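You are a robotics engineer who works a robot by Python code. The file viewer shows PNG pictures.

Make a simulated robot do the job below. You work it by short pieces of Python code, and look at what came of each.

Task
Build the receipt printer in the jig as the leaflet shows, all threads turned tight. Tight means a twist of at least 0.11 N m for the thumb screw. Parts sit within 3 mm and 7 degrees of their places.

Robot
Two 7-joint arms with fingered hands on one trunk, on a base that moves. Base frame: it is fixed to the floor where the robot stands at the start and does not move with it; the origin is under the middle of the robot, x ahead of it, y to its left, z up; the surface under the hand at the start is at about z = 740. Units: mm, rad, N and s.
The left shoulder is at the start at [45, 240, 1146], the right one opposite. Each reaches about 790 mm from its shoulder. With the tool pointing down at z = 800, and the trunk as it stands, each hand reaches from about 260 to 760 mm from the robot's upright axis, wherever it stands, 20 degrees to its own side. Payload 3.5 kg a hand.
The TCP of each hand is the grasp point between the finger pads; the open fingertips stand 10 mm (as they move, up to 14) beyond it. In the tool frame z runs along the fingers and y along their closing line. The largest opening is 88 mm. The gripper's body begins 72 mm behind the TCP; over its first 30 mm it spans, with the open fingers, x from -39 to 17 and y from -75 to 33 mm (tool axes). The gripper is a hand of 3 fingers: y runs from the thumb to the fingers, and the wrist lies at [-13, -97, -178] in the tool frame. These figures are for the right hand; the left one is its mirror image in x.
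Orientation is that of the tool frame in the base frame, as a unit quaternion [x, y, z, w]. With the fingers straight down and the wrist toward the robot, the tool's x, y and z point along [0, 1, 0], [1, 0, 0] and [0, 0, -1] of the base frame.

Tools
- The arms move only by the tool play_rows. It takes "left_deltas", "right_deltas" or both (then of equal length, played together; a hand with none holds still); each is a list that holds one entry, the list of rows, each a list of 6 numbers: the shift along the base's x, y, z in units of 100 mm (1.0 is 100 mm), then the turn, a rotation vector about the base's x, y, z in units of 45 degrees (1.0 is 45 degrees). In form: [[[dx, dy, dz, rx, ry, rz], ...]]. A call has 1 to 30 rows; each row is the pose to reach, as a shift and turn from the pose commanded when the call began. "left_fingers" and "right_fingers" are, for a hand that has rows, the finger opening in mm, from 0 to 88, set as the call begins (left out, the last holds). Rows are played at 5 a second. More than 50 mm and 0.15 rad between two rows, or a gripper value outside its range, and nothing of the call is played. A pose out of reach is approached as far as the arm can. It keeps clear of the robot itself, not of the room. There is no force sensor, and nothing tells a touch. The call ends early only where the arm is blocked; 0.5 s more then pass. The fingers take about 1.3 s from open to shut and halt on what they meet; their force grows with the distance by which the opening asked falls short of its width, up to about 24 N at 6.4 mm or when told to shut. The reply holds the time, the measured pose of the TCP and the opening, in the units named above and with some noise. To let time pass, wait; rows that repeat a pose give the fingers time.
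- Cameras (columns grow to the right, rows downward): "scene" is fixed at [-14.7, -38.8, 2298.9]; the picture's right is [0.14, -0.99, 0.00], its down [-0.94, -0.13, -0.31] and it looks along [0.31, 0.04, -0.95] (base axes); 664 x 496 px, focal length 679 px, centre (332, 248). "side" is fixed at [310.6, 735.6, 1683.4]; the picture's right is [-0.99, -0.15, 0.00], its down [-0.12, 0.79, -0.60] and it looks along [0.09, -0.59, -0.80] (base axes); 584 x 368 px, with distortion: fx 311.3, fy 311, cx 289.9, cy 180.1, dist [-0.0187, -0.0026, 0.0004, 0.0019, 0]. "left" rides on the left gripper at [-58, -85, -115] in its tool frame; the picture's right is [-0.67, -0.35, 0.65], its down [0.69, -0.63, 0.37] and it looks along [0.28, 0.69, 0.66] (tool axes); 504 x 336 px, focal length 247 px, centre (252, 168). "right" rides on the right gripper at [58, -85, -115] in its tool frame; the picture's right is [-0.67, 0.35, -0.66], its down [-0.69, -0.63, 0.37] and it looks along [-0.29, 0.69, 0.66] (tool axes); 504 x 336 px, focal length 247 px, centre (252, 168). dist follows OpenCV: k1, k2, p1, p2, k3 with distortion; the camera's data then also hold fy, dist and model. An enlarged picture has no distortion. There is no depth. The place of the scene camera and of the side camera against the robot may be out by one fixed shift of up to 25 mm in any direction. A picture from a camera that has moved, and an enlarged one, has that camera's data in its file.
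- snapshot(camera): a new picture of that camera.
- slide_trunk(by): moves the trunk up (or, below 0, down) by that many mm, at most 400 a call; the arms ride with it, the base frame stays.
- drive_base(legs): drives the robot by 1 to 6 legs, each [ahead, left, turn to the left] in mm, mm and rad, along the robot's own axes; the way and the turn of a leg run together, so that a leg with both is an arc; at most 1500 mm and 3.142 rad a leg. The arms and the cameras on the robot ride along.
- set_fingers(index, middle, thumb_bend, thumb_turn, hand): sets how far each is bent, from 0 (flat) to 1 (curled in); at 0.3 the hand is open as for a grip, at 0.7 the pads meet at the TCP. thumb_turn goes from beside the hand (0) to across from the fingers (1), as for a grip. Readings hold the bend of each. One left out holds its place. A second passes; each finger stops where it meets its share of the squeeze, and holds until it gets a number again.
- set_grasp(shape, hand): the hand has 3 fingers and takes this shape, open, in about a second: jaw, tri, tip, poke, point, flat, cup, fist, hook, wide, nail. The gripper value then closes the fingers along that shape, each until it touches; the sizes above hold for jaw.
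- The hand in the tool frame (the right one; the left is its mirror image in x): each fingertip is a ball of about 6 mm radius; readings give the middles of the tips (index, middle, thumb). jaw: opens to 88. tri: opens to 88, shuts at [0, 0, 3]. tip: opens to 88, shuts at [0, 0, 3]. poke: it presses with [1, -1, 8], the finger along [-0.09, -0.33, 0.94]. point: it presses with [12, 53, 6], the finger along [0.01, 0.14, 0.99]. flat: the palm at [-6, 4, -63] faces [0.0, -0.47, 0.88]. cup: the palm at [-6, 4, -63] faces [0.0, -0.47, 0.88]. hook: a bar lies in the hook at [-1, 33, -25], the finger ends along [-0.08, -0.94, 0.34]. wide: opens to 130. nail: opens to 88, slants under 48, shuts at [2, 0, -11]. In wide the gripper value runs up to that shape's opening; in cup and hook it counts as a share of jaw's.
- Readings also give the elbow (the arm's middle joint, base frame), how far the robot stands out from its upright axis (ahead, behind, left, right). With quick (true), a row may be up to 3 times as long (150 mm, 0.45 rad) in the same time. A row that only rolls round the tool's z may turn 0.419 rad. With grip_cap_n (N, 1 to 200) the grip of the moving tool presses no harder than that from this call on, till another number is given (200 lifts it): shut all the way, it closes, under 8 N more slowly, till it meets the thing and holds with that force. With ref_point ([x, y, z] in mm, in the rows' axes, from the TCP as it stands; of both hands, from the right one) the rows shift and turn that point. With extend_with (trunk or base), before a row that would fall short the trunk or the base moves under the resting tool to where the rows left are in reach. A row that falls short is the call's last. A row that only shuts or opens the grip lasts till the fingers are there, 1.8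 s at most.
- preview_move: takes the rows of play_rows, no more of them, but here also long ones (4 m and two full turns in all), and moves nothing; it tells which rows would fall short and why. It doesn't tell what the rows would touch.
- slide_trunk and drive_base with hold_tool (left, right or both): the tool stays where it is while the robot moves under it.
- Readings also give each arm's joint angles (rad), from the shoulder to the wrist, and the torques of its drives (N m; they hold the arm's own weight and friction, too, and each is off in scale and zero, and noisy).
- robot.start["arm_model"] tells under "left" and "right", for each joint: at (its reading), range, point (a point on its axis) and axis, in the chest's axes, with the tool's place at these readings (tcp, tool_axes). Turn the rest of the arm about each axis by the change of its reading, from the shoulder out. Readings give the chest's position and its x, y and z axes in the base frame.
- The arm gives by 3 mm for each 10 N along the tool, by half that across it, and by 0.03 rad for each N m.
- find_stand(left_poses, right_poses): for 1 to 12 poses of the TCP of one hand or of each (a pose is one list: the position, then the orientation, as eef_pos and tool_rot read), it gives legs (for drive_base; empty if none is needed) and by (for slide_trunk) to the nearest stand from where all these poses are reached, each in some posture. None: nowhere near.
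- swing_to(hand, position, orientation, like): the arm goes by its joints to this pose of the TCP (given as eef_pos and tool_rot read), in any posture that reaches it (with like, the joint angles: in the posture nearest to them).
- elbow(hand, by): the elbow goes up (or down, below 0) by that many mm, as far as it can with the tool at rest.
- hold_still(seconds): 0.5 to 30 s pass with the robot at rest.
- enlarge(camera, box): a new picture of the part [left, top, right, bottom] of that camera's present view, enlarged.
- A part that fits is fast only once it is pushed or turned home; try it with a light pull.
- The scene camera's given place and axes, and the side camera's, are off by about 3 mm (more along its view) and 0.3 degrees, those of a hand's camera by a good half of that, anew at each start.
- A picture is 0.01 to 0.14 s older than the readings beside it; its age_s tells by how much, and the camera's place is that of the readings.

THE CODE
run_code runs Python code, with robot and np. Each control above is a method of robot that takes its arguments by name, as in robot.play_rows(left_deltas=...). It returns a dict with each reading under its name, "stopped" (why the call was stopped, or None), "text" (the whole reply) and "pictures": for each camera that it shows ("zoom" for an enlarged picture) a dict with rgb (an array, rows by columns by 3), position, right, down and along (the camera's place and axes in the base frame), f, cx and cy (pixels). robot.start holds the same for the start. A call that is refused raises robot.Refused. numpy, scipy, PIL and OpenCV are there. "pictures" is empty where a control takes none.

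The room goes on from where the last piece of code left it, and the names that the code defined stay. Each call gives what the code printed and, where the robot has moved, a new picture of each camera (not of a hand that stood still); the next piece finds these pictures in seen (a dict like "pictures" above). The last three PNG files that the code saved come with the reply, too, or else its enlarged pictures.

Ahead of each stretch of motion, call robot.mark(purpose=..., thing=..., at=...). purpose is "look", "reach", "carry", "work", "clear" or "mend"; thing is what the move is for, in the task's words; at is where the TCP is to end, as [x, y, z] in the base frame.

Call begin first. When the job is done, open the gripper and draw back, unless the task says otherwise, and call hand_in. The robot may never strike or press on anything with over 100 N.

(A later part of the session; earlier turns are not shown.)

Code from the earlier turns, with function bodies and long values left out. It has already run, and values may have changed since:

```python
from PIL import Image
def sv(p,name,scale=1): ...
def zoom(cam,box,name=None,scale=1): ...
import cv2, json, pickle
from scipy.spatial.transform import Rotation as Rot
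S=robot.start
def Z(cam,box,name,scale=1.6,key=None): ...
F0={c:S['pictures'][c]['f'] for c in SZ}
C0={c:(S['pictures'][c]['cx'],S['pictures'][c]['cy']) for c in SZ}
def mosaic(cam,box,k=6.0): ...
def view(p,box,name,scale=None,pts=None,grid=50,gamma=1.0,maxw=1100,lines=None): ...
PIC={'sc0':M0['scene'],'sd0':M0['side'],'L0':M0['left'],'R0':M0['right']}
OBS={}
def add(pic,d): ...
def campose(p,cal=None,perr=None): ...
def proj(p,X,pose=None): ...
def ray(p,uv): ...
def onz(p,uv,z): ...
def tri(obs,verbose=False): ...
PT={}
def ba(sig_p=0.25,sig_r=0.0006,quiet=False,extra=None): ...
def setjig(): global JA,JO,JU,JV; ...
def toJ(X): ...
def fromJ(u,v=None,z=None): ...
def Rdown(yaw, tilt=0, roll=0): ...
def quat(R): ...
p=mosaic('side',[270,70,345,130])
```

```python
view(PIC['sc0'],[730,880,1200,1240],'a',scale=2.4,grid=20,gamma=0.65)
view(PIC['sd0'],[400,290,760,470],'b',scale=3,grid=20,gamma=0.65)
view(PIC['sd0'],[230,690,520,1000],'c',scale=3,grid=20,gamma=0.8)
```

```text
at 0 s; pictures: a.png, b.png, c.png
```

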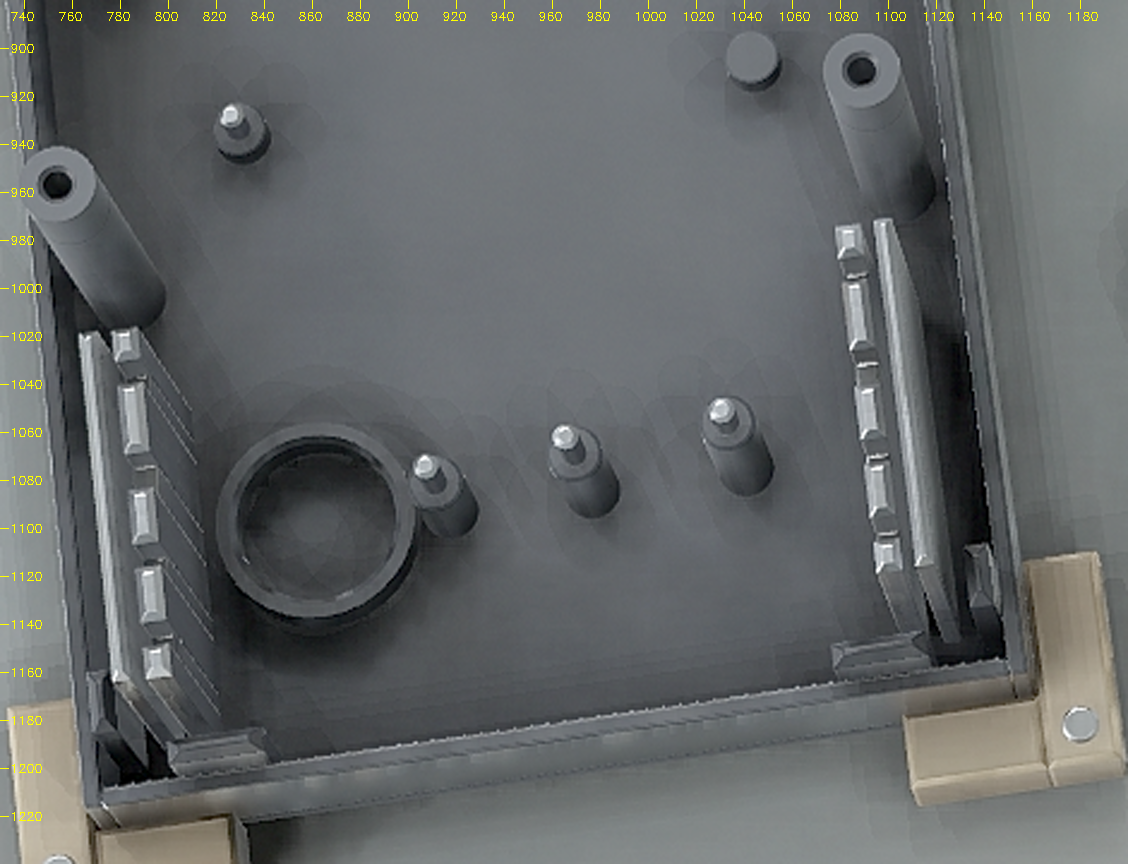

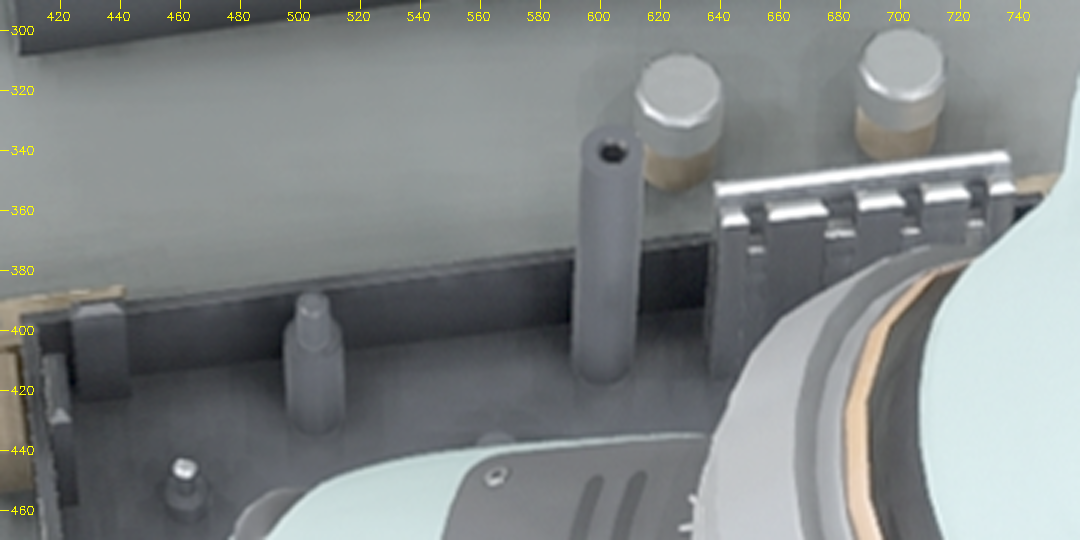

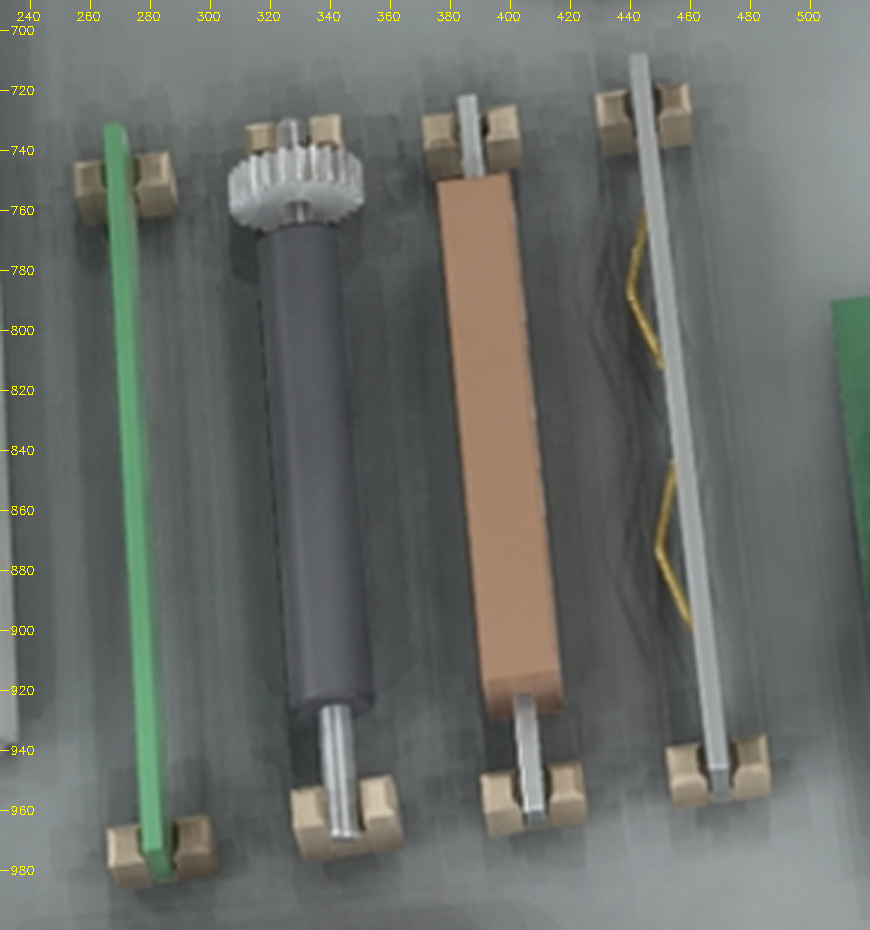

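```python
a=lambda X,Y:(730+X/2.4,880+Y/2.4); b=lambda X,Y:(400+X/3,290+Y/3)
for n,s,d in (('t1',(849,237),(734,217)),('t2',(858,310),(797,209)),('t3',(869,404),(880,200)),('t4',(879,480),(946,193)),('t5',(887,553),(1001,188))):
    X=tri({'sc0':a(*s),'sd0':b(*d)}); print('R',n,toJ(X))
zt=X[2]
for s in ((126,341),(134,415),(144,510),(151,588),(158,659)): print('L',toJ(onz('sc0',a(*s),zt)))
print('postL',toJ(onz('sc0',a(57,184),PT['postR'][2])))
for s,t in (((452,510),(425,466)),((592,490),(565,436)),((746,468),(722,411))):
    B=onz('sc0',a(*s),745); 
    zz=np.arange(745,800,.5); e=[np.linalg.norm((onz('sc0',a(*t),z)-B)[:2]) for z in zz]; print(toJ(B),zz[np.argmin(e)])
print('ring',toJ(onz('sc0',a(316,521),753)))
print('crpostR',toJ(tri({'sc0':(1069,791),'sd0':b(312,302),'R0':(20,348)},True)))
print('crpostL',toJ(tri({'sc0':(766,835),'sd0':(533,580),'L0':(1332,936)},True)))
print('pad FL',toJ(tri({'sc0':(815,789),'sd0':(480,585),'L0':(1257,876)},True)))
print('wall FL',toJ(tri({'sc0':(719,720),'L0':(1041,915)},True)))
print('wall FR',toJ(tri({'sc0':(1096,669),'L0':(1411,390),'R0':(287,230)},True)))
# PCB corners
for n,s,d,l in (('FL',(280,859),(530,981),(740,1587)),('FR',(537,837),(507,790),(992,1272)),('NR',(551,1030),(660,771),(1369,1507)),('NL',(288,1055),(694,962),(1068,1882))):
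    add('sc0',{'pcb'+n:s}); add('sd0',{'pcb'+n:d}); add('L0',{'pcb'+n:l}); print(n,toJ(tri(OBS['pcb'+n],True)))
for n,s,d,l in (('FL',(327,848),(525,926),(783,1520)),('FR',(404,843),(521,868),(861,1424)),('NR',(406,884),(559,864),(928,1480)),('NL',(329,890),(565,922),(850,1576))):
    add('sc0',{'usb'+n:s}); add('sd0',{'usb'+n:d}); add('L0',{'usb'+n:l}); print('usb',n,toJ(tri(OBS['usb'+n],True)))
view(PIC['sc0'],[170,820,690,1330],'a',scale=2,grid=20,gamma=0.8)
view(PIC['sd0'],[490,660,930,1080],'b',scale=2.3,grid=20,gamma=0.8)
```

```text
R t1 [ 57.2  -34.05 803.32]
R t2 [ 57.22 -46.02 803.5 ]
R t3 [ 57.09 -61.47 803.8 ]
R t4 [ 57.14 -73.83 803.73]
R t5 [ 57.1  -85.04 802.67]
L [-56.84 -34.   802.67]
L [-56.72 -46.01 802.67]
L [-56.61 -61.35 802.67]
L [-56.71 -73.84 802.67]
L [-56.7  -85.17 802.67]
postL [-62.72 -12.26 820.9 ]
[-14.81 -54.42 745.  ] 777.5
[  7.98 -54.4  745.  ] 783.5
[ 33.09 -54.38 745.  ] 785.5
ring [-35.88 -54.98 753.  ]
[428.95 174.76 787.03] res [-0.2  1.7  0.3  0.2  0.5 -0.6]
crpostR [ 59.33  44.93 787.03]
[395.57 287.87 784.95] res [-0.3  0.5 -0.7 -0.3  0.  -0. ]
crpostL [-58.6   45.29 784.95]
[425.86 279.45 752.38] res [-0.3 -0.3 -0.1  0.7  0.3 -0.3]
pad FL [-41.88  71.91 752.38]
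[443.22 318.53 769.94] res [ 0.1  0.3 -0.1 -0.1]
wall FL [-74.36  99.72 769.94]
[486.18 175.54 769.36] res [-0.2 -0.8 -0.1 -0.3 -0.3  0.5]
wall FR [ 74.95 100.   769.36]
[366.54 481.97 753.57] res [-0.4  0.3  0.7  0.3 -0.  -0.6]
FL [-252.9    72.97  753.57]
[393.32 386.72 742.32] res [ 0.3 -0.7  0.6  0.2  0.1  0.2]
FR [-153.97   71.39  742.32]
[316.88 364.93 742.05] res [-0.6 -0.1 -0.3  0.5  0.4 -0.3]
NR [-154.94   -8.09  742.05]
[289.91 460.65 752.21] res [ 0.3  1.1  0.3 -0.4 -0.6 -0.1]
NL [-254.38   -6.55  752.21]
[370.76 460.65 764.94] res [ 0.4  0.7  3.7  1.8 -0.9 -1.8]
usb FL [-231.27   70.92  764.94]
[378.14 432.17 762.26] res [ 0.6 -0.2  1.8  0.8 -0.4 -0.5]
usb FR [-201.87   69.84  762.26]
[360.72 427.9  763.8 ] res [-1.6  1.7  0.1  0.5  0.2 -1.5]
usb NR [-202.75   51.94  763.8 ]
[353.41 455.66 766.04] res [ 0.   2.1  0.9  0.1 -0.9 -1. ]
usb NL [-231.44   52.87  766.04]
at 0 s; pictures: a.png, b.png
```

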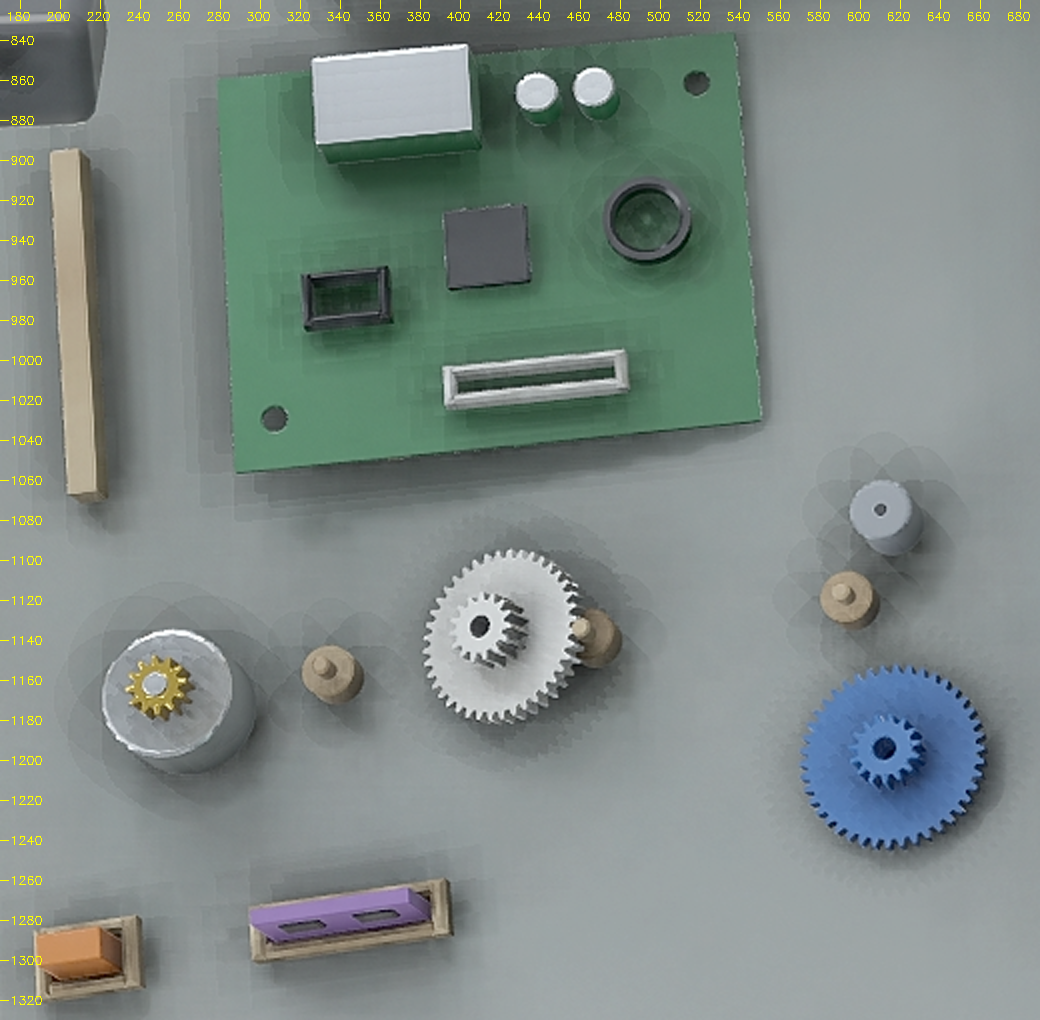

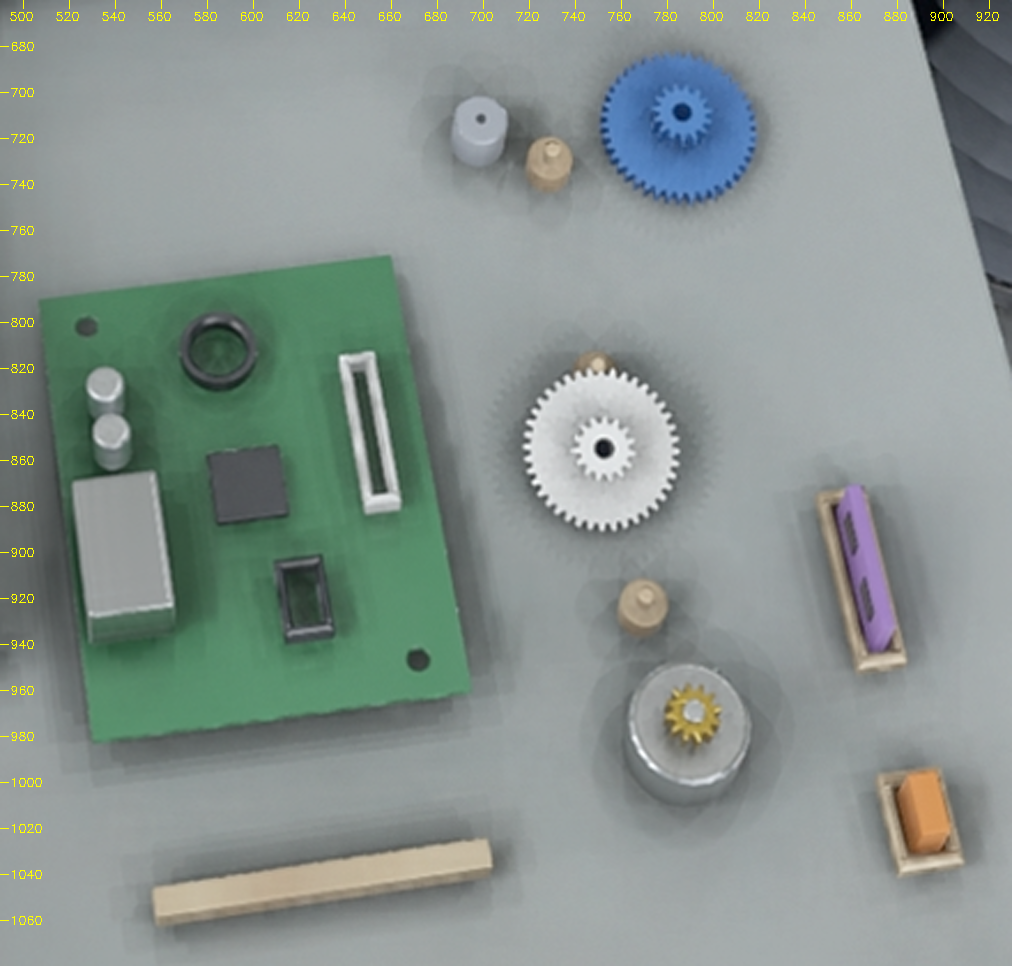

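```python
def toolpose(r,h):
    return Rot.from_quat(r[h+'_tool_rot']).as_matrix(),np.array(r[h+'_eef_pos'],float)
RL,tL=toolpose(S,'left'); RR,tR=toolpose(S,'right')
pl=dict(PIC['L0']); pl.update(f=F0['left']*9,cx=(252-180)*9,cy=(168-110)*9)
pl2=dict(PIC['L0']); pl2.update(f=F0['left']*3.6,cx=(252-150)*3.6,cy=(168-100)*3.6)
ps=dict(PIC['sd0']); ps.update(f=F0['side']*12,cx=(C0['side'][0]-270)*12,cy=(C0['side'][1]-70)*12)
def mid(t1,d1,t2,d2):
    A=np.array([d1,-d2]).T; s=np.linalg.lstsq(A,t2-t1,rcond=None)[0]; return (t1+s[0]*d1+t2+s[1]*d2)/2,np.linalg.norm(t1+s[0]*d1-t2-s[1]*d2)
mir=np.array([-1,1,1])
for n,p_,l,s in (('PIP',pl,(378,303),(225,457)),('DIP',pl,(537,377),(196,512)),('thumbIP',pl2,(505,630),(546,518)),('tip',pl,(570,465),(176,533)),('MCP',pl2,(65,150),(271,335)),('thumbMP',pl2,(290,560),(517,420))):
    t1,d1=ray(p_,l); t1=RL.T@(t1-tL)*mir; d1=RL.T@d1*mir
    t2,d2=ray(ps,s); t2=RR.T@(t2-tR); d2=RR.T@d2
    print(n,*mid(t1,d1,t2,d2))
# robot body near the table
view(mosaic('side',[330,110,510,320],k=3),[0,0,540,630],'a',scale=1.3,grid=50,gamma=0.6)
```

```text
PIP [ 12.89  33.21 -31.32] 0.7984645109632457
DIP [ 11.14  41.08 -10.86] 0.51971246867896
thumbIP [  7.86 -47.99 -17.5 ] 0.8258273673886699
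tip [ 3.5  47.74  3.44] 0.6170777394484411
MCP [  3.36  22.98 -63.09] 1.2537573594710099
thumbMP [  2.26 -38.64 -43.31] 1.1529760071665551
at 0 s; pictures: a.png
```

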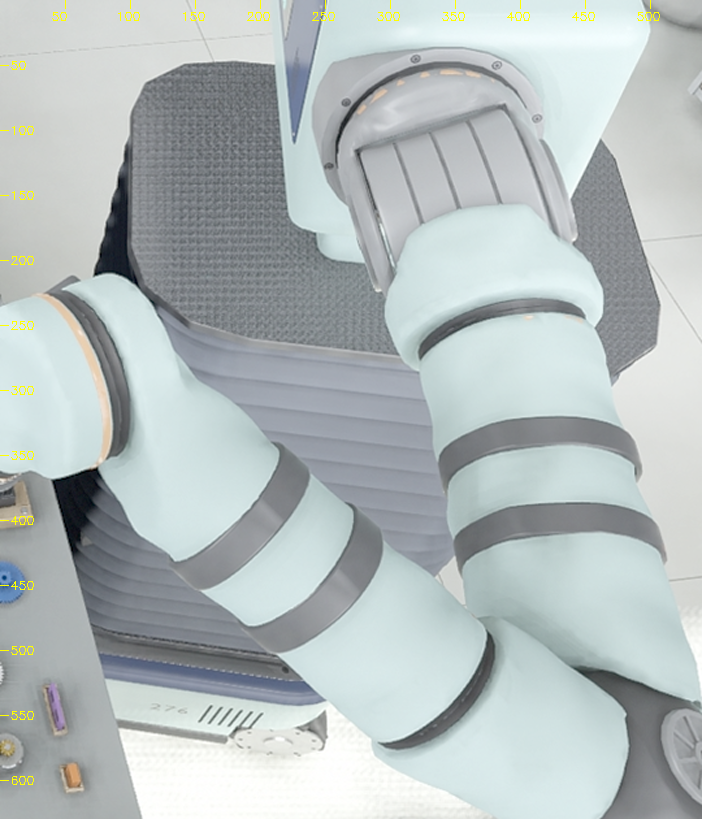

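```python
def ortho(p,u0,v0,z,hu=15,hv=None,res=0.1):
    if isinstance(p,str): p=PIC[p]
    hv=hv or hu
    U,V=np.meshgrid(u0+(np.arange(int(round(2*hu/res)))+.5)*res-hu,v0+hv-(np.arange(int(round(2*hv/res)))+.5)*res)
    q=proj(p,fromJ(U,V,np.full_like(U,z))).astype(np.float32)-0.5
    return cv2.remap(p['rgb'],q[...,0],q[...,1],cv2.INTER_CUBIC)
def oview(items,name,hu=15,hv=None,res=0.1,gamma=0.8,step=5,cols=None,circ=None):
    # items: (pic,u,v,z)
    hv=hv or hu; ims=[]
    for it in items:
        p,u0,v0,z=it[:4]
        im=np.ascontiguousarray((255*(ortho(p,u0,v0,z,hu,hv,res)/255.)**gamma).astype(np.uint8))
        H,W=im.shape[:2]
        for u in np.arange(np.ceil((u0-hu)/step)*step,u0+hu,step):
            X=int(round((u-u0+hu)/res-.5)); cv2.line(im,(X,0),(X,6),(255,255,0),1); cv2.putText(im,'%g'%u,(X-12,17),0,0.33,(255,255,0),1)
        for v in np.arange(np.ceil((v0-hv)/step)*step,v0+hv,step):
            Y=int(round((v0+hv-v)/res-.5)); cv2.line(im,(0,Y),(6,Y),(255,255,0),1); cv2.putText(im,'%g'%v,(8,Y+4),0,0.33,(255,255,0),1)
        cv2.drawMarker(im,(W//2,H//2),(255,0,0),cv2.MARKER_CROSS,11,1)
        for r_ in (it[4] if len(it)>4 else (circ or [])):
            if np.isscalar(r_): cv2.circle(im,(int((W/2-.5)*16),int((H/2-.5)*16)),int(r_/res*16),(255,0,255),1,cv2.LINE_AA,4)
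            else: cv2.rectangle(im,(int((W/2-.5-r_[0]/res)*16),int((H/2-.5-r_[1]/res)*16)),(int((W/2-.5+r_[0]/res)*16),int((H/2-.5+r_[1]/res)*16)),(255,0,255),1,cv2.LINE_AA,4)
        cv2.putText(im,'%s z%.1f'%(p if isinstance(p,str) else p['cam'],z),(30,H-6),0,0.4,(0,255,255),1)
        im[:,-1]=0; im[-1]=0; ims.append(im)
    cols=cols or len(ims)
    while len(ims)%cols: ims.append(np.zeros_like(ims[0]))
    Image.fromarray(np.vstack([np.hstack(ims[i:i+cols]) for i in range(0,len(ims),cols)])).save(name+'.png')
def match(pa,pb,J,half=4,search=4,res=0.08,Jb=None):
    # where the patch round J (seen in pa) lies in pb, on the level plane
    Jb=J if Jb is None else Jb
    g=lambda im:cv2.GaussianBlur(cv2.cvtColor(im,cv2.COLOR_RGB2GRAY).astype(np.float32),(0,0),1.5)
    A=g(ortho(pa,*J,half,half,res)); B=g(ortho(pb,*Jb,half+search,half+search,res))
    C=cv2.matchTemplate(B,A,cv2.TM_CCOEFF_NORMED); _,mx,_,(x,y)=cv2.minMaxLoc(C)
    c=(C.shape[0]-1)/2
    return np.array([Jb[0]+(x-c)*res,Jb[1]-(y-c)*res,Jb[2]]),mx
def inview(p,X,m=8):
    if isinstance(p,str): p=PIC[p]
    q=proj(p,X); H,W=p['rgb'].shape[:2]; R,t=campose(p)
    return (X-t)@R[:,2]>0 and m<q[0]<W-m and m<q[1]<H-m
# bar ends
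E={'gL':((300,565),(281,973),(429,1239)),'gR':((606,527),(268,731),(657,909)),
   'sL':((313,780),(469,946),(674,1448)),'sR':((620,738),(443,708),(947,1057)),
   'hL':((313,715),(408,961),(595,1376)),'hR':((617,675),(386,721),(848,1012)),
   'hbFL':((353,688),(391,915),(602,1305)),'hbFR':((566,659),(376,751),(779,1049))}
for n,(s,d,l) in E.items(): print(n,toJ(tri({'sc0':s,'sd0':d,'L0':l},True)))
oview([('sc0',-175,145,763),('sd0',-175,145,763),('L0',-175,145,763)],'a',hu=70,hv=62,res=0.25,step=10,cols=2)
```

```text
[484.68 498.21 762.72] res [ 2.3  1.4 -1.2 -0.9 -1.8  1.5]
gL [-234.68  190.83  762.72]
[518.91 382.29 761.56] res [-1.5  0.5 -0.5  1.3  1.  -1.6]
gR [-113.81  190.48  761.56]
[397.77 472.92 763.43] res [ 0.7  0.1  0.1 -0.1 -0.4  0.3]
sL [-235.3   100.31  763.43]
[432.05 357.37 764.99] res [-1.1 -0.8 -0.9  0.3  1.1 -0.2]
sR [-114.78  100.12  764.99]
[426.49 481.7  755.1 ] res [ 1.3 -0.2 -0.4 -0.5 -0.6  1.1]
hL [-235.5   130.34  755.1 ]
[460.13 365.93 757.38] res [-0.9 -1.4  0.5  1.   1.1 -0.4]
hR [-114.94  129.47  757.38]
[436.52 465.38 766.  ] res [ 0.1  0.1  1.4  1.1 -0.3 -1. ]
hbFL [-216.99  135.28  766.  ]
[461.08 385.21 764.62] res [-0.5 -0.1  0.2  0.7  0.4 -0.6]
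hbFR [-133.15  135.9   764.62]
at 0 s; pictures: a.png
```

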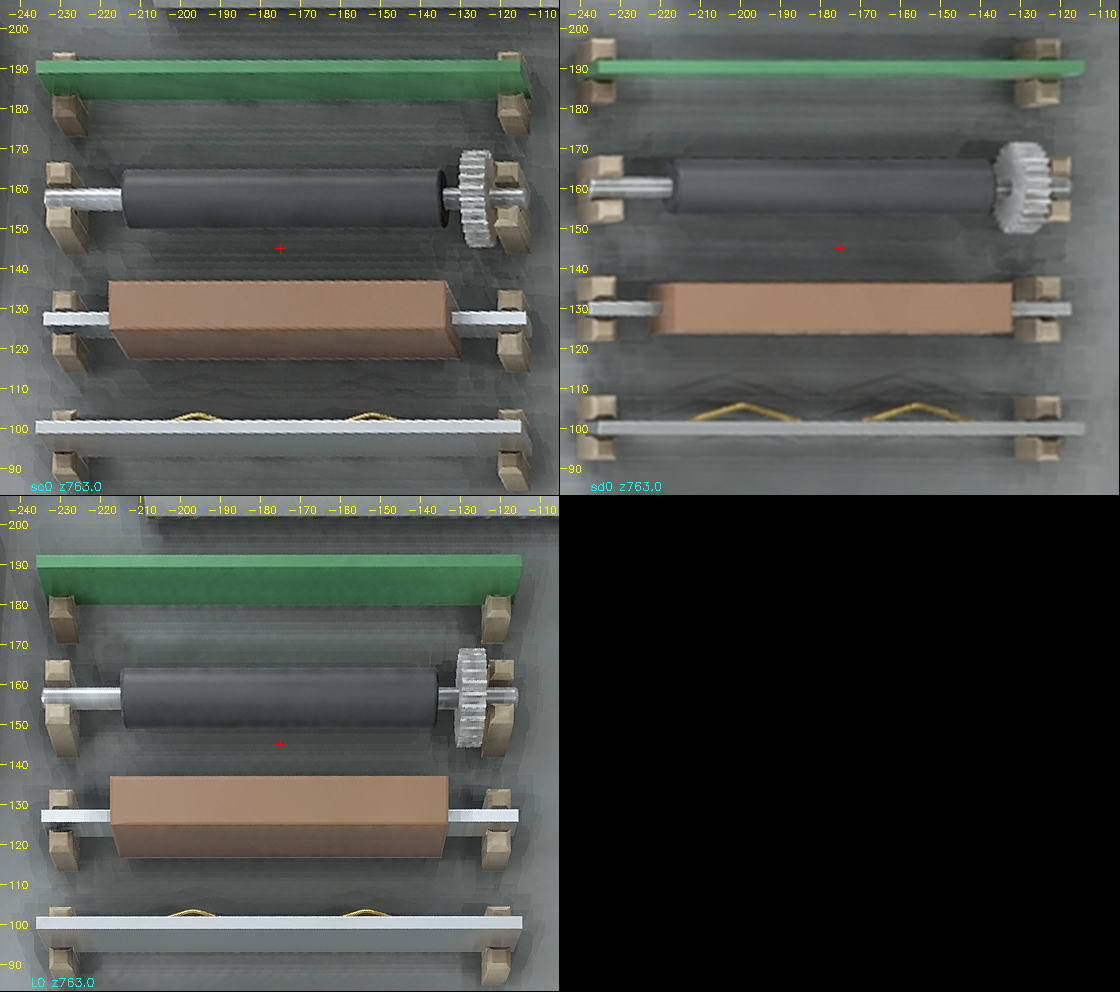

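```python
for n in ('usbFL','usbFR','usbNR','usbNL'): del OBS[n]
ba(quiet=True); setjig()
def rigid(A,B):
    A=np.array(A,float);B=np.array(B,float); a=A.mean(0); b=B.mean(0)
    R=Rot.align_vectors(B-b,A-a)[0].as_matrix(); return R,b-R@a
PCBL={'pcbFL':(-50,40,0),'pcbFR':(50,40,0),'pcbNR':(50,-40,0),'pcbNL':(-50,-40,0),'hFR':(42,30,0),'hNL':(-42,-30,0)}
Rp,tp=rigid(list(PCBL.values()),[PT[k] for k in PCBL])
print([ (Rp@np.array(v)+tp-PT[k]).round(1) for k,v in PCBL.items()])
RJ=lambda: np.stack([JU,JV,[0,0,1]],1)
print(toJ(tp),np.degrees(Rot.from_matrix(RJ().T@Rp).as_rotvec()))
def onplane(p,uv,R,t,h):
    o,d=ray(p,uv); o=R.T@(o-t); d=R.T@d; return o+d*(h-o[2])/d[2]
for h in (12,13,14):
    print(h,[onplane('L0',q,Rp,tp,h)[:2] for q in ((783,1520),(861,1424),(928,1480),(850,1576))],[onplane('sc0',q,Rp,tp,h)[:2] for q in ((327,848),(404,843),(406,884),(329,890))])
print('base of block',onplane('L0',(862,1582),Rp,tp,0),onplane('L0',(936,1494),Rp,tp,0),onplane('sc0',(334,901),Rp,tp,0),onplane('sc0',(411,894),Rp,tp,0))

CMD={'left':toolpose(S,'left'),'right':toolpose(S,'right')}
LAST=S
def plan(R0,t0,wps,vmax=42,wmax=0.135,blend=40,slow=0,vslow=6,slow0=0,acc=0.34):
    P=[np.array(t0,float)]+[np.array(w[0],float) for w in wps]; Rs=[R0]
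    for w in wps: Rs.append(w[1] if len(w)>1 and w[1] is not None else Rs[-1])
    n=len(P)-1
    def seg(i,s):
        rv=Rot.from_matrix(Rs[i+1]@Rs[i].T).as_rotvec()
        return P[i]+(P[i+1]-P[i])*s,Rot.from_rotvec(rv*s).as_matrix()@Rs[i]
    L=[max(np.linalg.norm(P[i+1]-P[i]),1e-6) for i in range(n)]
    bl=[0]+[min(wps[i][2] if len(wps[i])>2 else blend,L[i]*.5,L[i+1]*.5) for i in range(n-1)]+[0]
    dp=[];dR=[]
    for i in range(n):
        s0,s1=bl[i]/L[i],1-bl[i+1]/L[i]
        for s in np.linspace(s0,s1,60): a,b=seg(i,s); dp.append(a); dR.append(b)
        if i<n-1 and bl[i+1]>0:
            (pa,Ra),(pb,Rb)=seg(i,s1),seg(i+1,bl[i+1]/L[i+1])
            ra=Rot.from_matrix(Ra@Rs[i+1].T).as_rotvec(); rb=Rot.from_matrix(Rb@Rs[i+1].T).as_rotvec()
            for s in np.linspace(0,1,40)[1:-1]:
                dp.append((1-s)**2*pa+2*s*(1-s)*P[i+1]+s*s*pb); dR.append(Rot.from_rotvec((1-s)**2*ra+s*s*rb).as_matrix()@Rs[i+1])
    dp=np.array(dp); dR=Rot.from_matrix(np.array(dR))
    dl=np.linalg.norm(np.diff(dp,axis=0),axis=1); da=(dR[1:]*dR[:-1].inv()).magnitude()
    ds=np.maximum(np.maximum(dl/vmax,da/wmax),1e-7); s=np.r_[0,np.cumsum(ds)]; l=np.r_[0,np.cumsum(dl)]
    v=np.ones(len(s)); v[0]=v[-1]=0.02
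    if slow: v[l>=l[-1]-slow]=np.minimum(v[l>=l[-1]-slow],vslow/vmax)
    if slow0: v[l<=slow0]=np.minimum(v[l<=slow0],8/vmax)
    for i in range(1,len(s)): v[i]=min(v[i],np.sqrt(v[i-1]**2+2*acc*ds[i-1]))
    for i in range(len(s)-2,-1,-1): v[i]=min(v[i],np.sqrt(v[i+1]**2+2*acc*ds[i]))
    T=np.r_[0,np.cumsum(ds/((v[1:]+v[:-1])/2))]
    N=max(1,int(np.ceil(T[-1]-0.15))); out=[]
    for k in range(1,N+1):
        x=np.interp(T[-1]*k/N,T,np.arange(len(T))); i=min(int(x),len(T)-2); f=x-i
        rv=(dR[i+1]*dR[i].inv()).as_rotvec()
        out.append((dp[i]+(dp[i+1]-dp[i])*f,(Rot.from_rotvec(rv*f)*dR[i]).as_matrix()))
    return out
def rows_of(h,poses):
    R0,t0=CMD[h]
    return [list(map(float,np.r_[(t-t0)/100,Rot.from_matrix(R@R0.T).as_rotvec()/(np.pi/4)])) for t,R in poses]
def report(h,r=None):
    r=r or LAST; R,t=toolpose(r,h); Rc,tc=CMD[h]
    print(h,'t=%.1f'%r['clock'],'J',toJ(t),'off',RJ().T@(t-tc),'rot off',np.degrees(RJ().T@Rot.from_matrix(R@Rc.T).as_rotvec()),'open',r[h+'_opening'],r['stopped'] or '')
def play(P,fing=None,cap=None,quiet=False,**kw):
    # P: {hand: [(t,R),...]}
    global LAST
    N=max(len(v) for v in P.values()); P={h:v+[v[-1]]*(N-len(v)) for h,v in P.items()}
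    nch=int(np.ceil(N/30)); st=int(np.ceil(N/nch))
    for i in range(0,N,st):
        a=dict(kw)
        for h in P:
            a[h+'_deltas']=[rows_of(h,P[h][i:i+st])]
            if i==0 and fing and fing.get(h) is not None: a[h+'_fingers']=float(fing[h])
        if cap is not None and i==0: a['grip_cap_n']=cap
        r=robot.play_rows(**a); LAST=r
        for h in P: t,R=P[h][i:i+st][-1]; CMD[h]=(R,t)
        if r['stopped']:
            print('STOPPED',r['text'][:600])
            for h in P: report(h); CMD[h]=toolpose(r,h)
            return r
    if not quiet:
        for h in P: report(h)
    return r
def go(h,wps,fing=None,cap=None,quiet=False,**kw):
    return play({h:plan(*CMD[h],wps,**kw)},{h:fing},cap,quiet)
def grip(h,fing,cap=None,n=1):
    R,t=CMD[h]; return play({h:[(t,R)]*n},{h:fing},cap)
def prev(h,wps,**kw):
    ps=plan(*CMD[h],wps,**kw); n=len(ps)
    if n>30: ps=[ps[i] for i in np.linspace(0,n-1,30).round().astype(int)]
    r=robot.preview_move(**{h+'_deltas':[rows_of(h,ps)]}); print(n,'rows:',r['text'][:900]); return r
def mark(purpose,thing,at): robot.mark(purpose=purpose,thing=thing,at=[float(round(x,1)) for x in at])
UP=np.array([0,0,1.])
def RJd(yaw=0,tilt=0,roll=0): return Rdown(JA+np.radians(yaw),np.radians(tilt),np.radians(roll))
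Rg=Rp@RJ().T@RJd()
G=tp+Rp@np.array([-13.5,29.5,10])
prev('left',[(G+Rp[:,2]*40,Rg),(G,Rg),(G+UP*90,Rg),(fromJ(-13.5,71.5,850),RJd()),(fromJ(-13.5,71.5,763),RJd())])
```

```text
[array([ 0.1,  0.3, -0.1]), array([ 0.4, -0.1,  0.1]), array([-0.2,  0. , -0.2]), array([-0.3, -0.1,  0.8]), array([-0.1, -0.1,  0.1]), array([ 0.1,  0. , -0.7])]
[-204.08   32.47  747.66] [ 0.45  6.35 -0.87]
12 [array([-29.76,  38.29]), array([ 0.08, 38.07]), array([-0.95, 20.39]), array([-29.7 ,  20.58])] [array([-29.92,  38.98]), array([-0.49, 38.16]), array([-0.57, 21.37]), array([-29.93,  21.83])]
13 [array([-29.71,  38.02]), array([ 0.05, 37.8 ]), array([-0.98, 20.17]), array([-29.66,  20.35])] [array([-29.78,  38.67]), array([-0.37, 37.85]), array([-0.46, 21.08]), array([-29.8 ,  21.53])]
14 [array([-29.67,  37.75]), array([ 0.02, 37.53]), array([-1.  , 19.94]), array([-29.61,  20.13])] [array([-29.65,  38.36]), array([-0.26, 37.55]), array([-0.35, 20.78]), array([-29.67,  21.23])]
base of block [-29.49  20.68   0.  ] [-2.16 20.12  0.  ] [-29.8   20.71   0.  ] [-0.22 20.65  0.  ]
18 rows: every row is in reach
left fingertips at the last pose, as now bent (base frame): [[482.0, 260.0, 762.0], [478.0, 274.0, 761.0], [385.0, 237.0, 763.0]]
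at 0 s; pictures: scene, side
```

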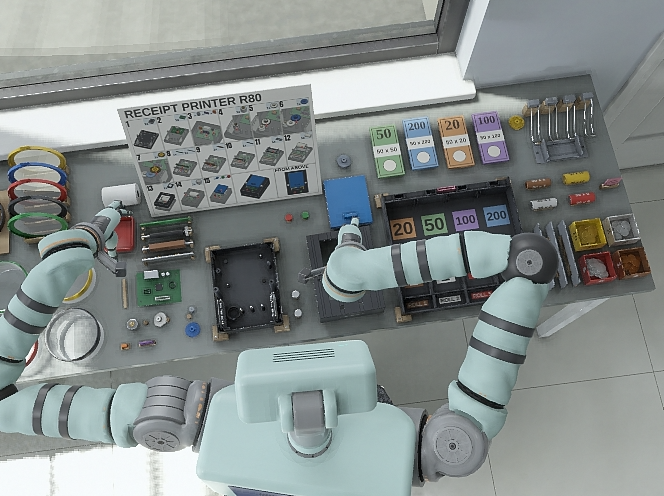

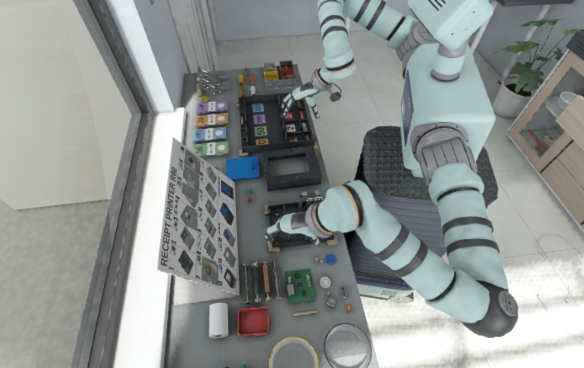

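```python
G=tp+Rp@np.array([-14.5,29,10.5])
mark('reach','circuit board',G)
go('left',[(G+Rp[:,2]*110,Rg),(G+Rp[:,2]*32,Rg)],fing=32)
print(LAST['text'])
```

```text
left t=2.8 J [-211.01   60.95  793.5 ] off [ 2.33 -0.36  1.79] rot off [ 0.06  0.05 -0.2 ] open 32.6 
clock: 2.8
left_eef_pos: [366.9, 438.4, 793.5]
left_tool_rot: [0.604, 0.795, 0.037, -0.042]
left_opening: 32.6
left_shape: jaw
left_bend: [0.56, 0.56, 0.55, 1.0]
left_fingertips: [[-5.2, 21.8, 2.9], [9.7, 22.1, 3.6], [0.3, -21.4, 1.3]]
left_joint angles: [-0.236, 1.098, -0.017, 2.162, 0.789, -1.292, 1.215]
left_joint torques: [2.26, 9.12, 3.27, 3.07, -0.24, 0.1, 0.19]
left_elbow: [7.5, 511.1, 1012.2]
right_eef_pos: [405.7, -8.8, 1032.1]
right_tool_rot: [0.707, 0.707, -0.001, -0.001]
right_opening: 87.7
right_shape: jaw
right_bend: [0.3, 0.3, 0.3, 0.97]
right_fingertips: [[4.7, 48.7, 1.7], [-8.6, 49.9, 2.7], [-0.2, -50.2, 1.6]]
right_joint angles: [2.009, 0.759, -1.48, 2.208, -2.477, 1.805, -1.778]
right_joint torques: [10.65, 2.38, 6.81, -1.26, -0.49, -0.21, -0.06]
right_elbow: [345.7, -298.7, 1283.0]
left joints allow a turn about the tool's z of: [0.698, -3.142]
trunk travel left (down, up): [-225.0, 230.0]
robot x, y, heading: [0.9, -0.0, -0.004]
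stands out: [469.0, 230.0, 586.0, 362.0]
chest position: [13.7, 2.2, 1149.1]
chest axes: [[0.99, -0.0002, -0.1408], [0.0, 1.0, -0.0013], [0.1408, 0.0013, 0.99]]
at 3 s; pictures: scene, left, side
```

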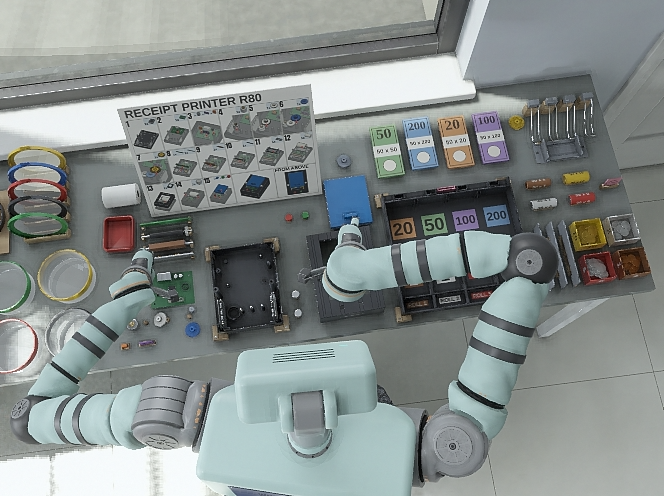

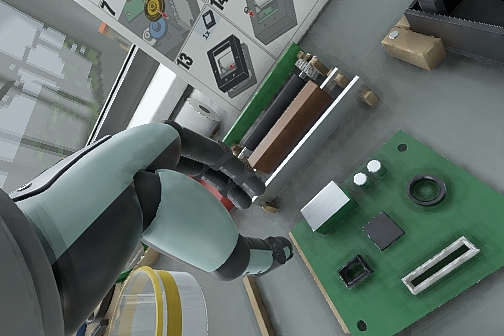

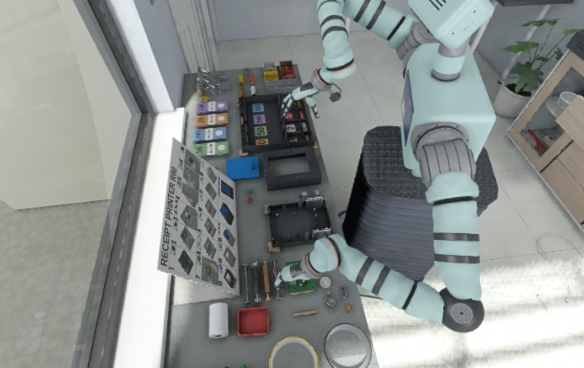

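```python
PIC['L1']=mosaic('left',[200,10,504,336],k=3)
PIC['sd1']=mosaic('side',[255,185,345,290])
r=robot.snapshot(camera='left'); print(r['pictures']['left']['position'],PIC['L1']['position'],seen['left']['position'])
for n in ('jFL','hFR','hNL','cap1','cap2'):
    J=toJ(PT[n]); J2,s=match('L0','L1',J,half=3.5,search=5); print(n,J2-J,round(s,2))
    if s>0.6: OBS[n]['L1']=proj('L1',fromJ(J2))
view(PIC['L1'],[0,0,912,978],'a',scale=1,grid=100,pts=[proj('L1',PT[n]) for n in ('jFL','hFR','hNL','cap1','cap2','pcbFL','pcbFR')]+[proj('L1',toolpose(LAST,'left')[0]@np.array(t)+toolpose(LAST,'left')[1]) for t in LAST['left_fingertips']])
view(PIC['sd1'],[40,20,540,420],'b',scale=2.2,grid=20,gamma=0.65)
```

```text
[301.6 348.  900.1] [301.6 348.  900.1] [301.6 348.  900.1]
jFL [0.16 1.28 0.  ] 0.84
hFR [ 4.32 -0.24  0.  ] 0.49
hNL [-4.8  -4.16  0.  ] 1.0
cap1 [1.44 2.   0.  ] 0.2
cap2 [0.8  1.36 0.  ] 0.46
at 3 s; pictures: a.png, b.png
```

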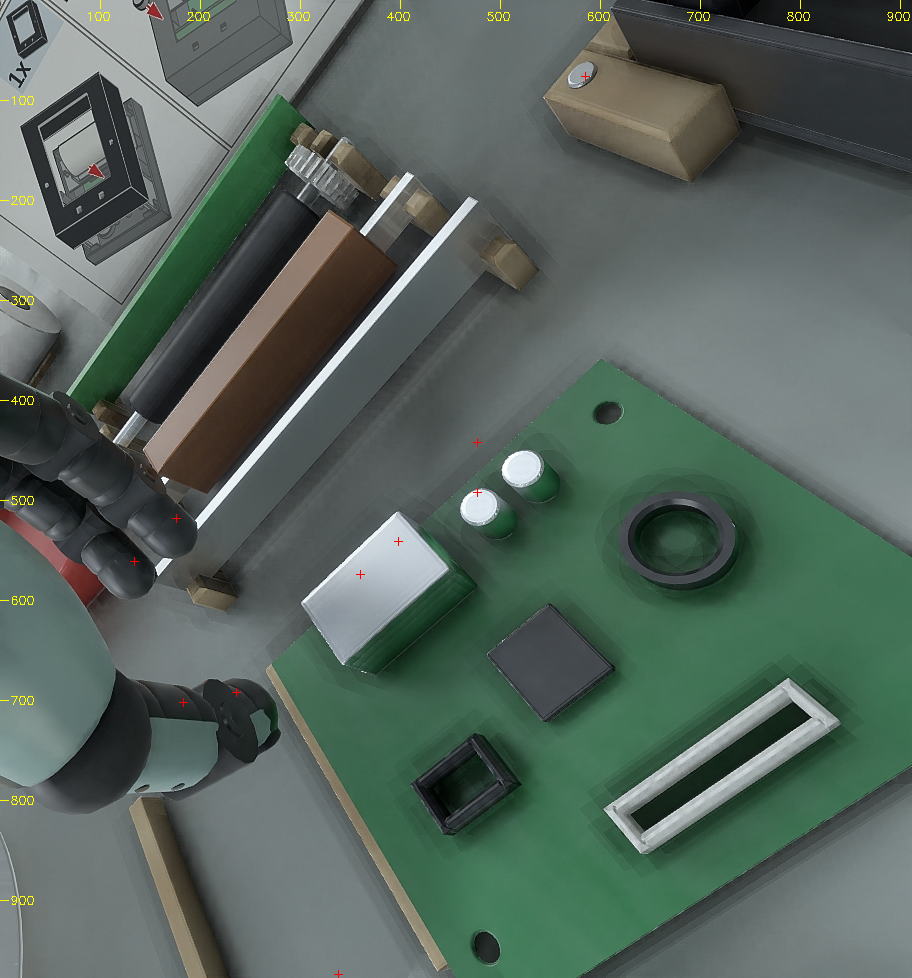

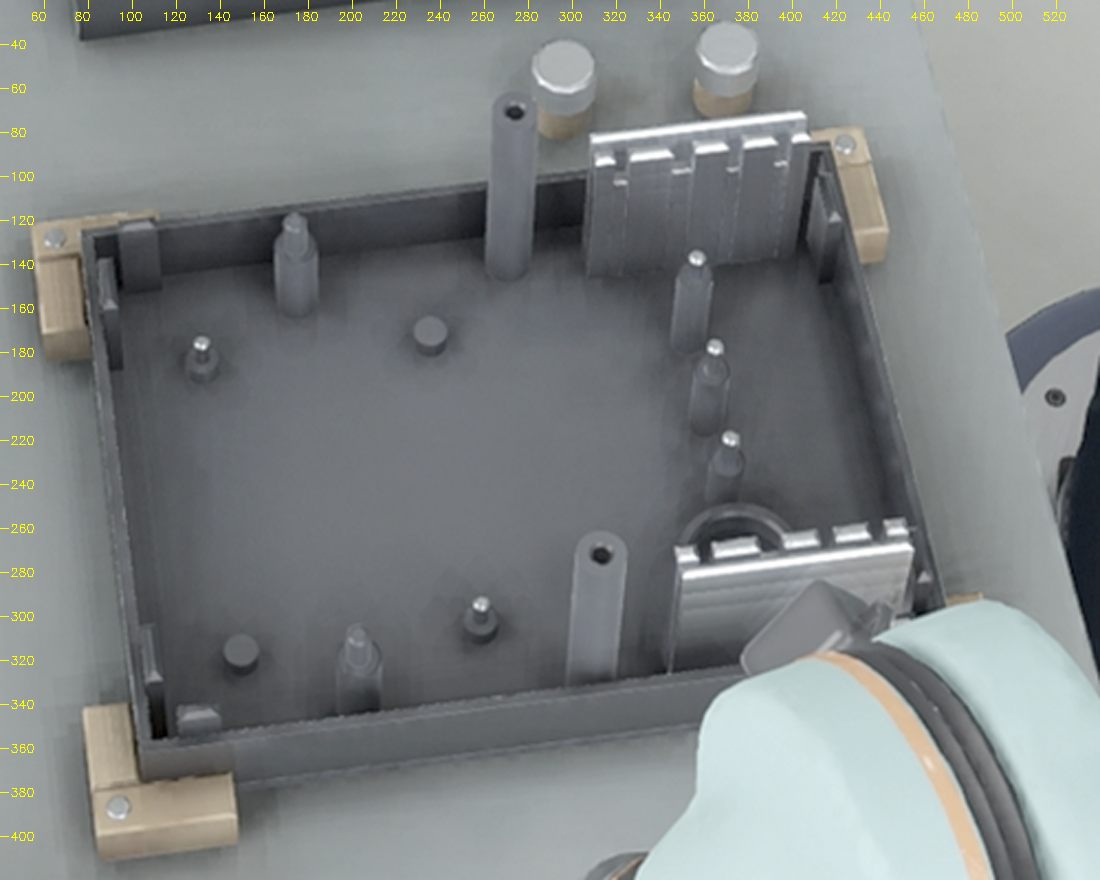

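```python
del OBS['hNL']['L1']
PIC['sc1']=mosaic('scene',[90,170,310,360])
PIC['sd1b']=mosaic('side',[205,250,365,345])
oview([('sc0',-200,0,750),('sc1',-200,0,750),('sd0',-200,0,750),('sd1b',-200,0,750)],'a',hu=110,hv=125,res=0.45,step=20,cols=2)
```

```text
at 3 s; pictures: a.png
```

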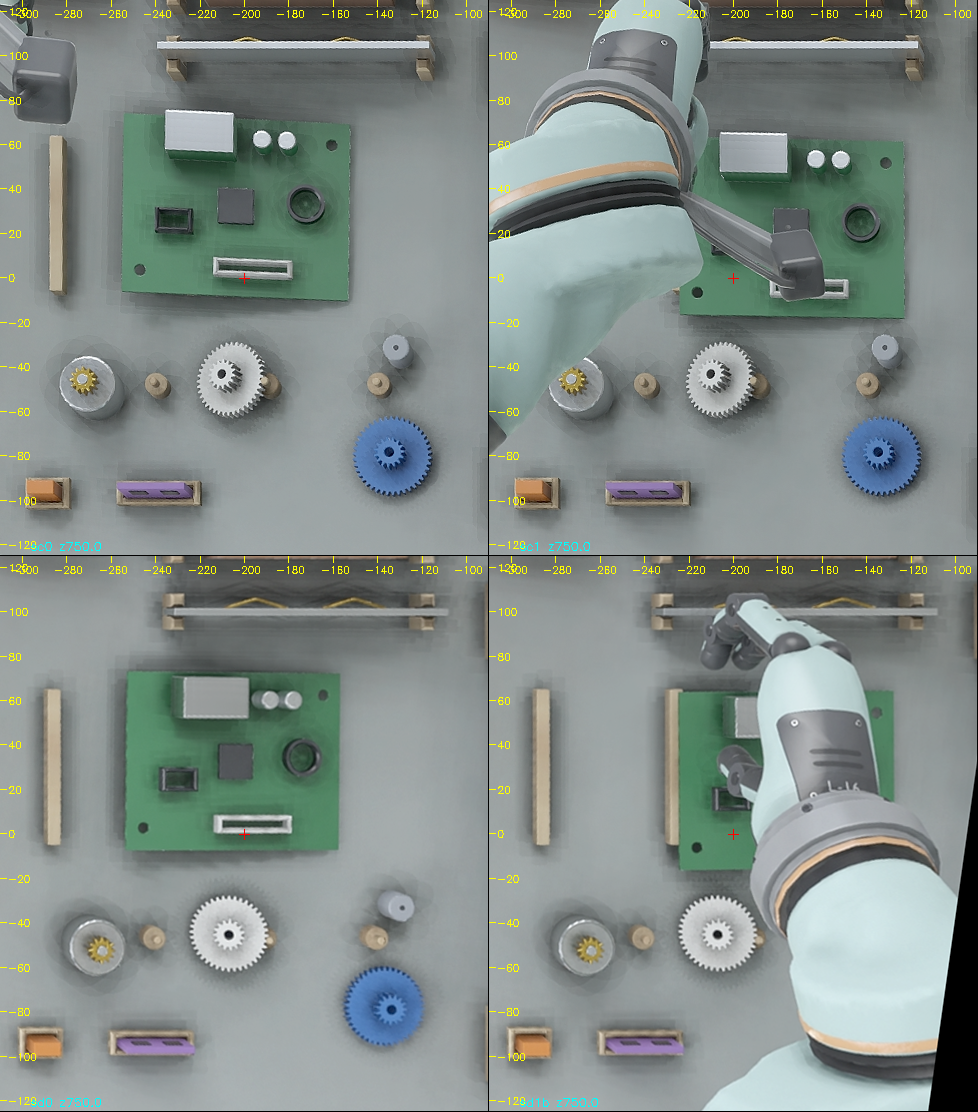

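```python
add('L1',dict(hFR1=(608.5,412.5),hNL1=(486,947),pFR1=(603,359),pFL1=(271,668),cap11=(479.5,507),cap21=(522,468)))
def addJ(pic,name,u,v,z): OBS.setdefault(name,{})[pic]=proj(pic,fromJ(u,v,z))
o=lambda X,Y,ox,oy:(-310+(X-ox)*0.45,125-(Y-oy)*0.45,750)
for n,s,d in (('hFR1',(886,162.5),(878,713)),('hNL1',(697.5,292.5),(697,847.5)),('pFR1',(904.5,141),(893,691))):
    addJ('sc1',n,*o(*s,489,0)); addJ('sd1b',n,*o(*d,489,556))
addJ('sc1','cap11',*o(815.5,158.5,489,0)); addJ('sc1','cap21',*o(840.5,159,489,0)); addJ('sc1','pNR1',*o(904.5,318,489,0)); addJ('sd1b','pNL1',*o(679.5,869,489,556)); addJ('sc1','pNL1',*o(680,315,489,0))
b=lambda X,Y:(40+X/2.2,20+Y/2.2)
a=lambda X,Y:(730+X/2.4,880+Y/2.4)
add('sd1',dict(jNR=b(846,145),postL=b(601,554),gp1=b(731,438),gp2=b(716,347),gp3=b(697,257),padNR=b(431,329),padFL=b(241,649)))
add('sc0',dict(postL=a(57,184),gp1=a(425,466),gp2=a(565,436),gp3=a(722,411),padNR=a(752,57),padFL=(815,789)))
add('L0',dict(padFL=(1257,876)))
add('L1',dict(jFL=(582.5,73.5)))
ba(); setjig()
for n in ('jFL','jFR','jNL','jNR','pinFR','pinNL','postL','postR','gp1','gp2','gp3','padNR','padFL','hFR1','hNL1','pFR1','pNL1','cap11','cap21'): print(n,toJ(PT[n]))
```

```text
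scene [13.55  2.58 -5.3 ] [-0.01 -0.01 -0.16] sd [3.77 3.48 3.61]
side [13.67 -0.38 -4.37] [0.2  0.11 0.05] sd [3.27 2.42 2.62]
left [ 0.62 -0.01  0.59] [-0.23 -0.16  0.09] sd [1.23 1.16 1.02]
right [ 0.28 -0.15 -1.08] [0.   0.07 0.09] sd [1.25 1.2  1.18]
pt sd [1.23 1.14 1.39]
sc0 rms 0.58 [] [0. 0. 0.]
sd0 rms 0.76 [] [0. 0. 0.]
L0 rms 0.41 [] [0.02 0.02 0.01]
R0 rms 0.81 [] [-0.01  0.01  0.03]
sc0b rms 0.1 [] [0. 0. 0.]
sd0b rms 0.16 [] [0. 0. 0.]
L1 rms 0.22 [] [-0.01 -0.02 -0.04]
sd1 rms 0.35 [] [0. 0. 0.]
sc1 rms 0.37 [] [0. 0. 0.]
sd1b rms 0.52 [] [0. 0. 0.]
jFL [-81.3  106.13 758.81]
jFR [ 81.66 106.49 758.07]
jNL [ -81.66 -106.49  758.23]
jNR [  81.61 -106.56  758.75]
pinFR [ 42.03  71.7  762.21]
pinNL [-41.45  11.8  761.86]
postL [-62.66 -11.95 820.84]
postR [ 63.04 -11.95 821.72]
gp1 [-14.77 -55.02 781.2 ]
gp2 [  8.12 -55.01 787.35]
gp3 [ 33.3  -55.04 789.75]
padNR [ 42.38  11.59 754.9 ]
padFL [-41.69  71.79 753.45]
hFR1 [-132.13   53.79  744.54]
hNL1 [-215.7    -6.26  750.71]
pFR1 [-124.26   64.    742.8 ]
pNL1 [-223.54  -16.16  750.2 ]
cap11 [-161.4    51.8   756.88]
cap21 [-150.39   51.77  756.25]
at 3 s; pictures: none, as the robot has not moved
```

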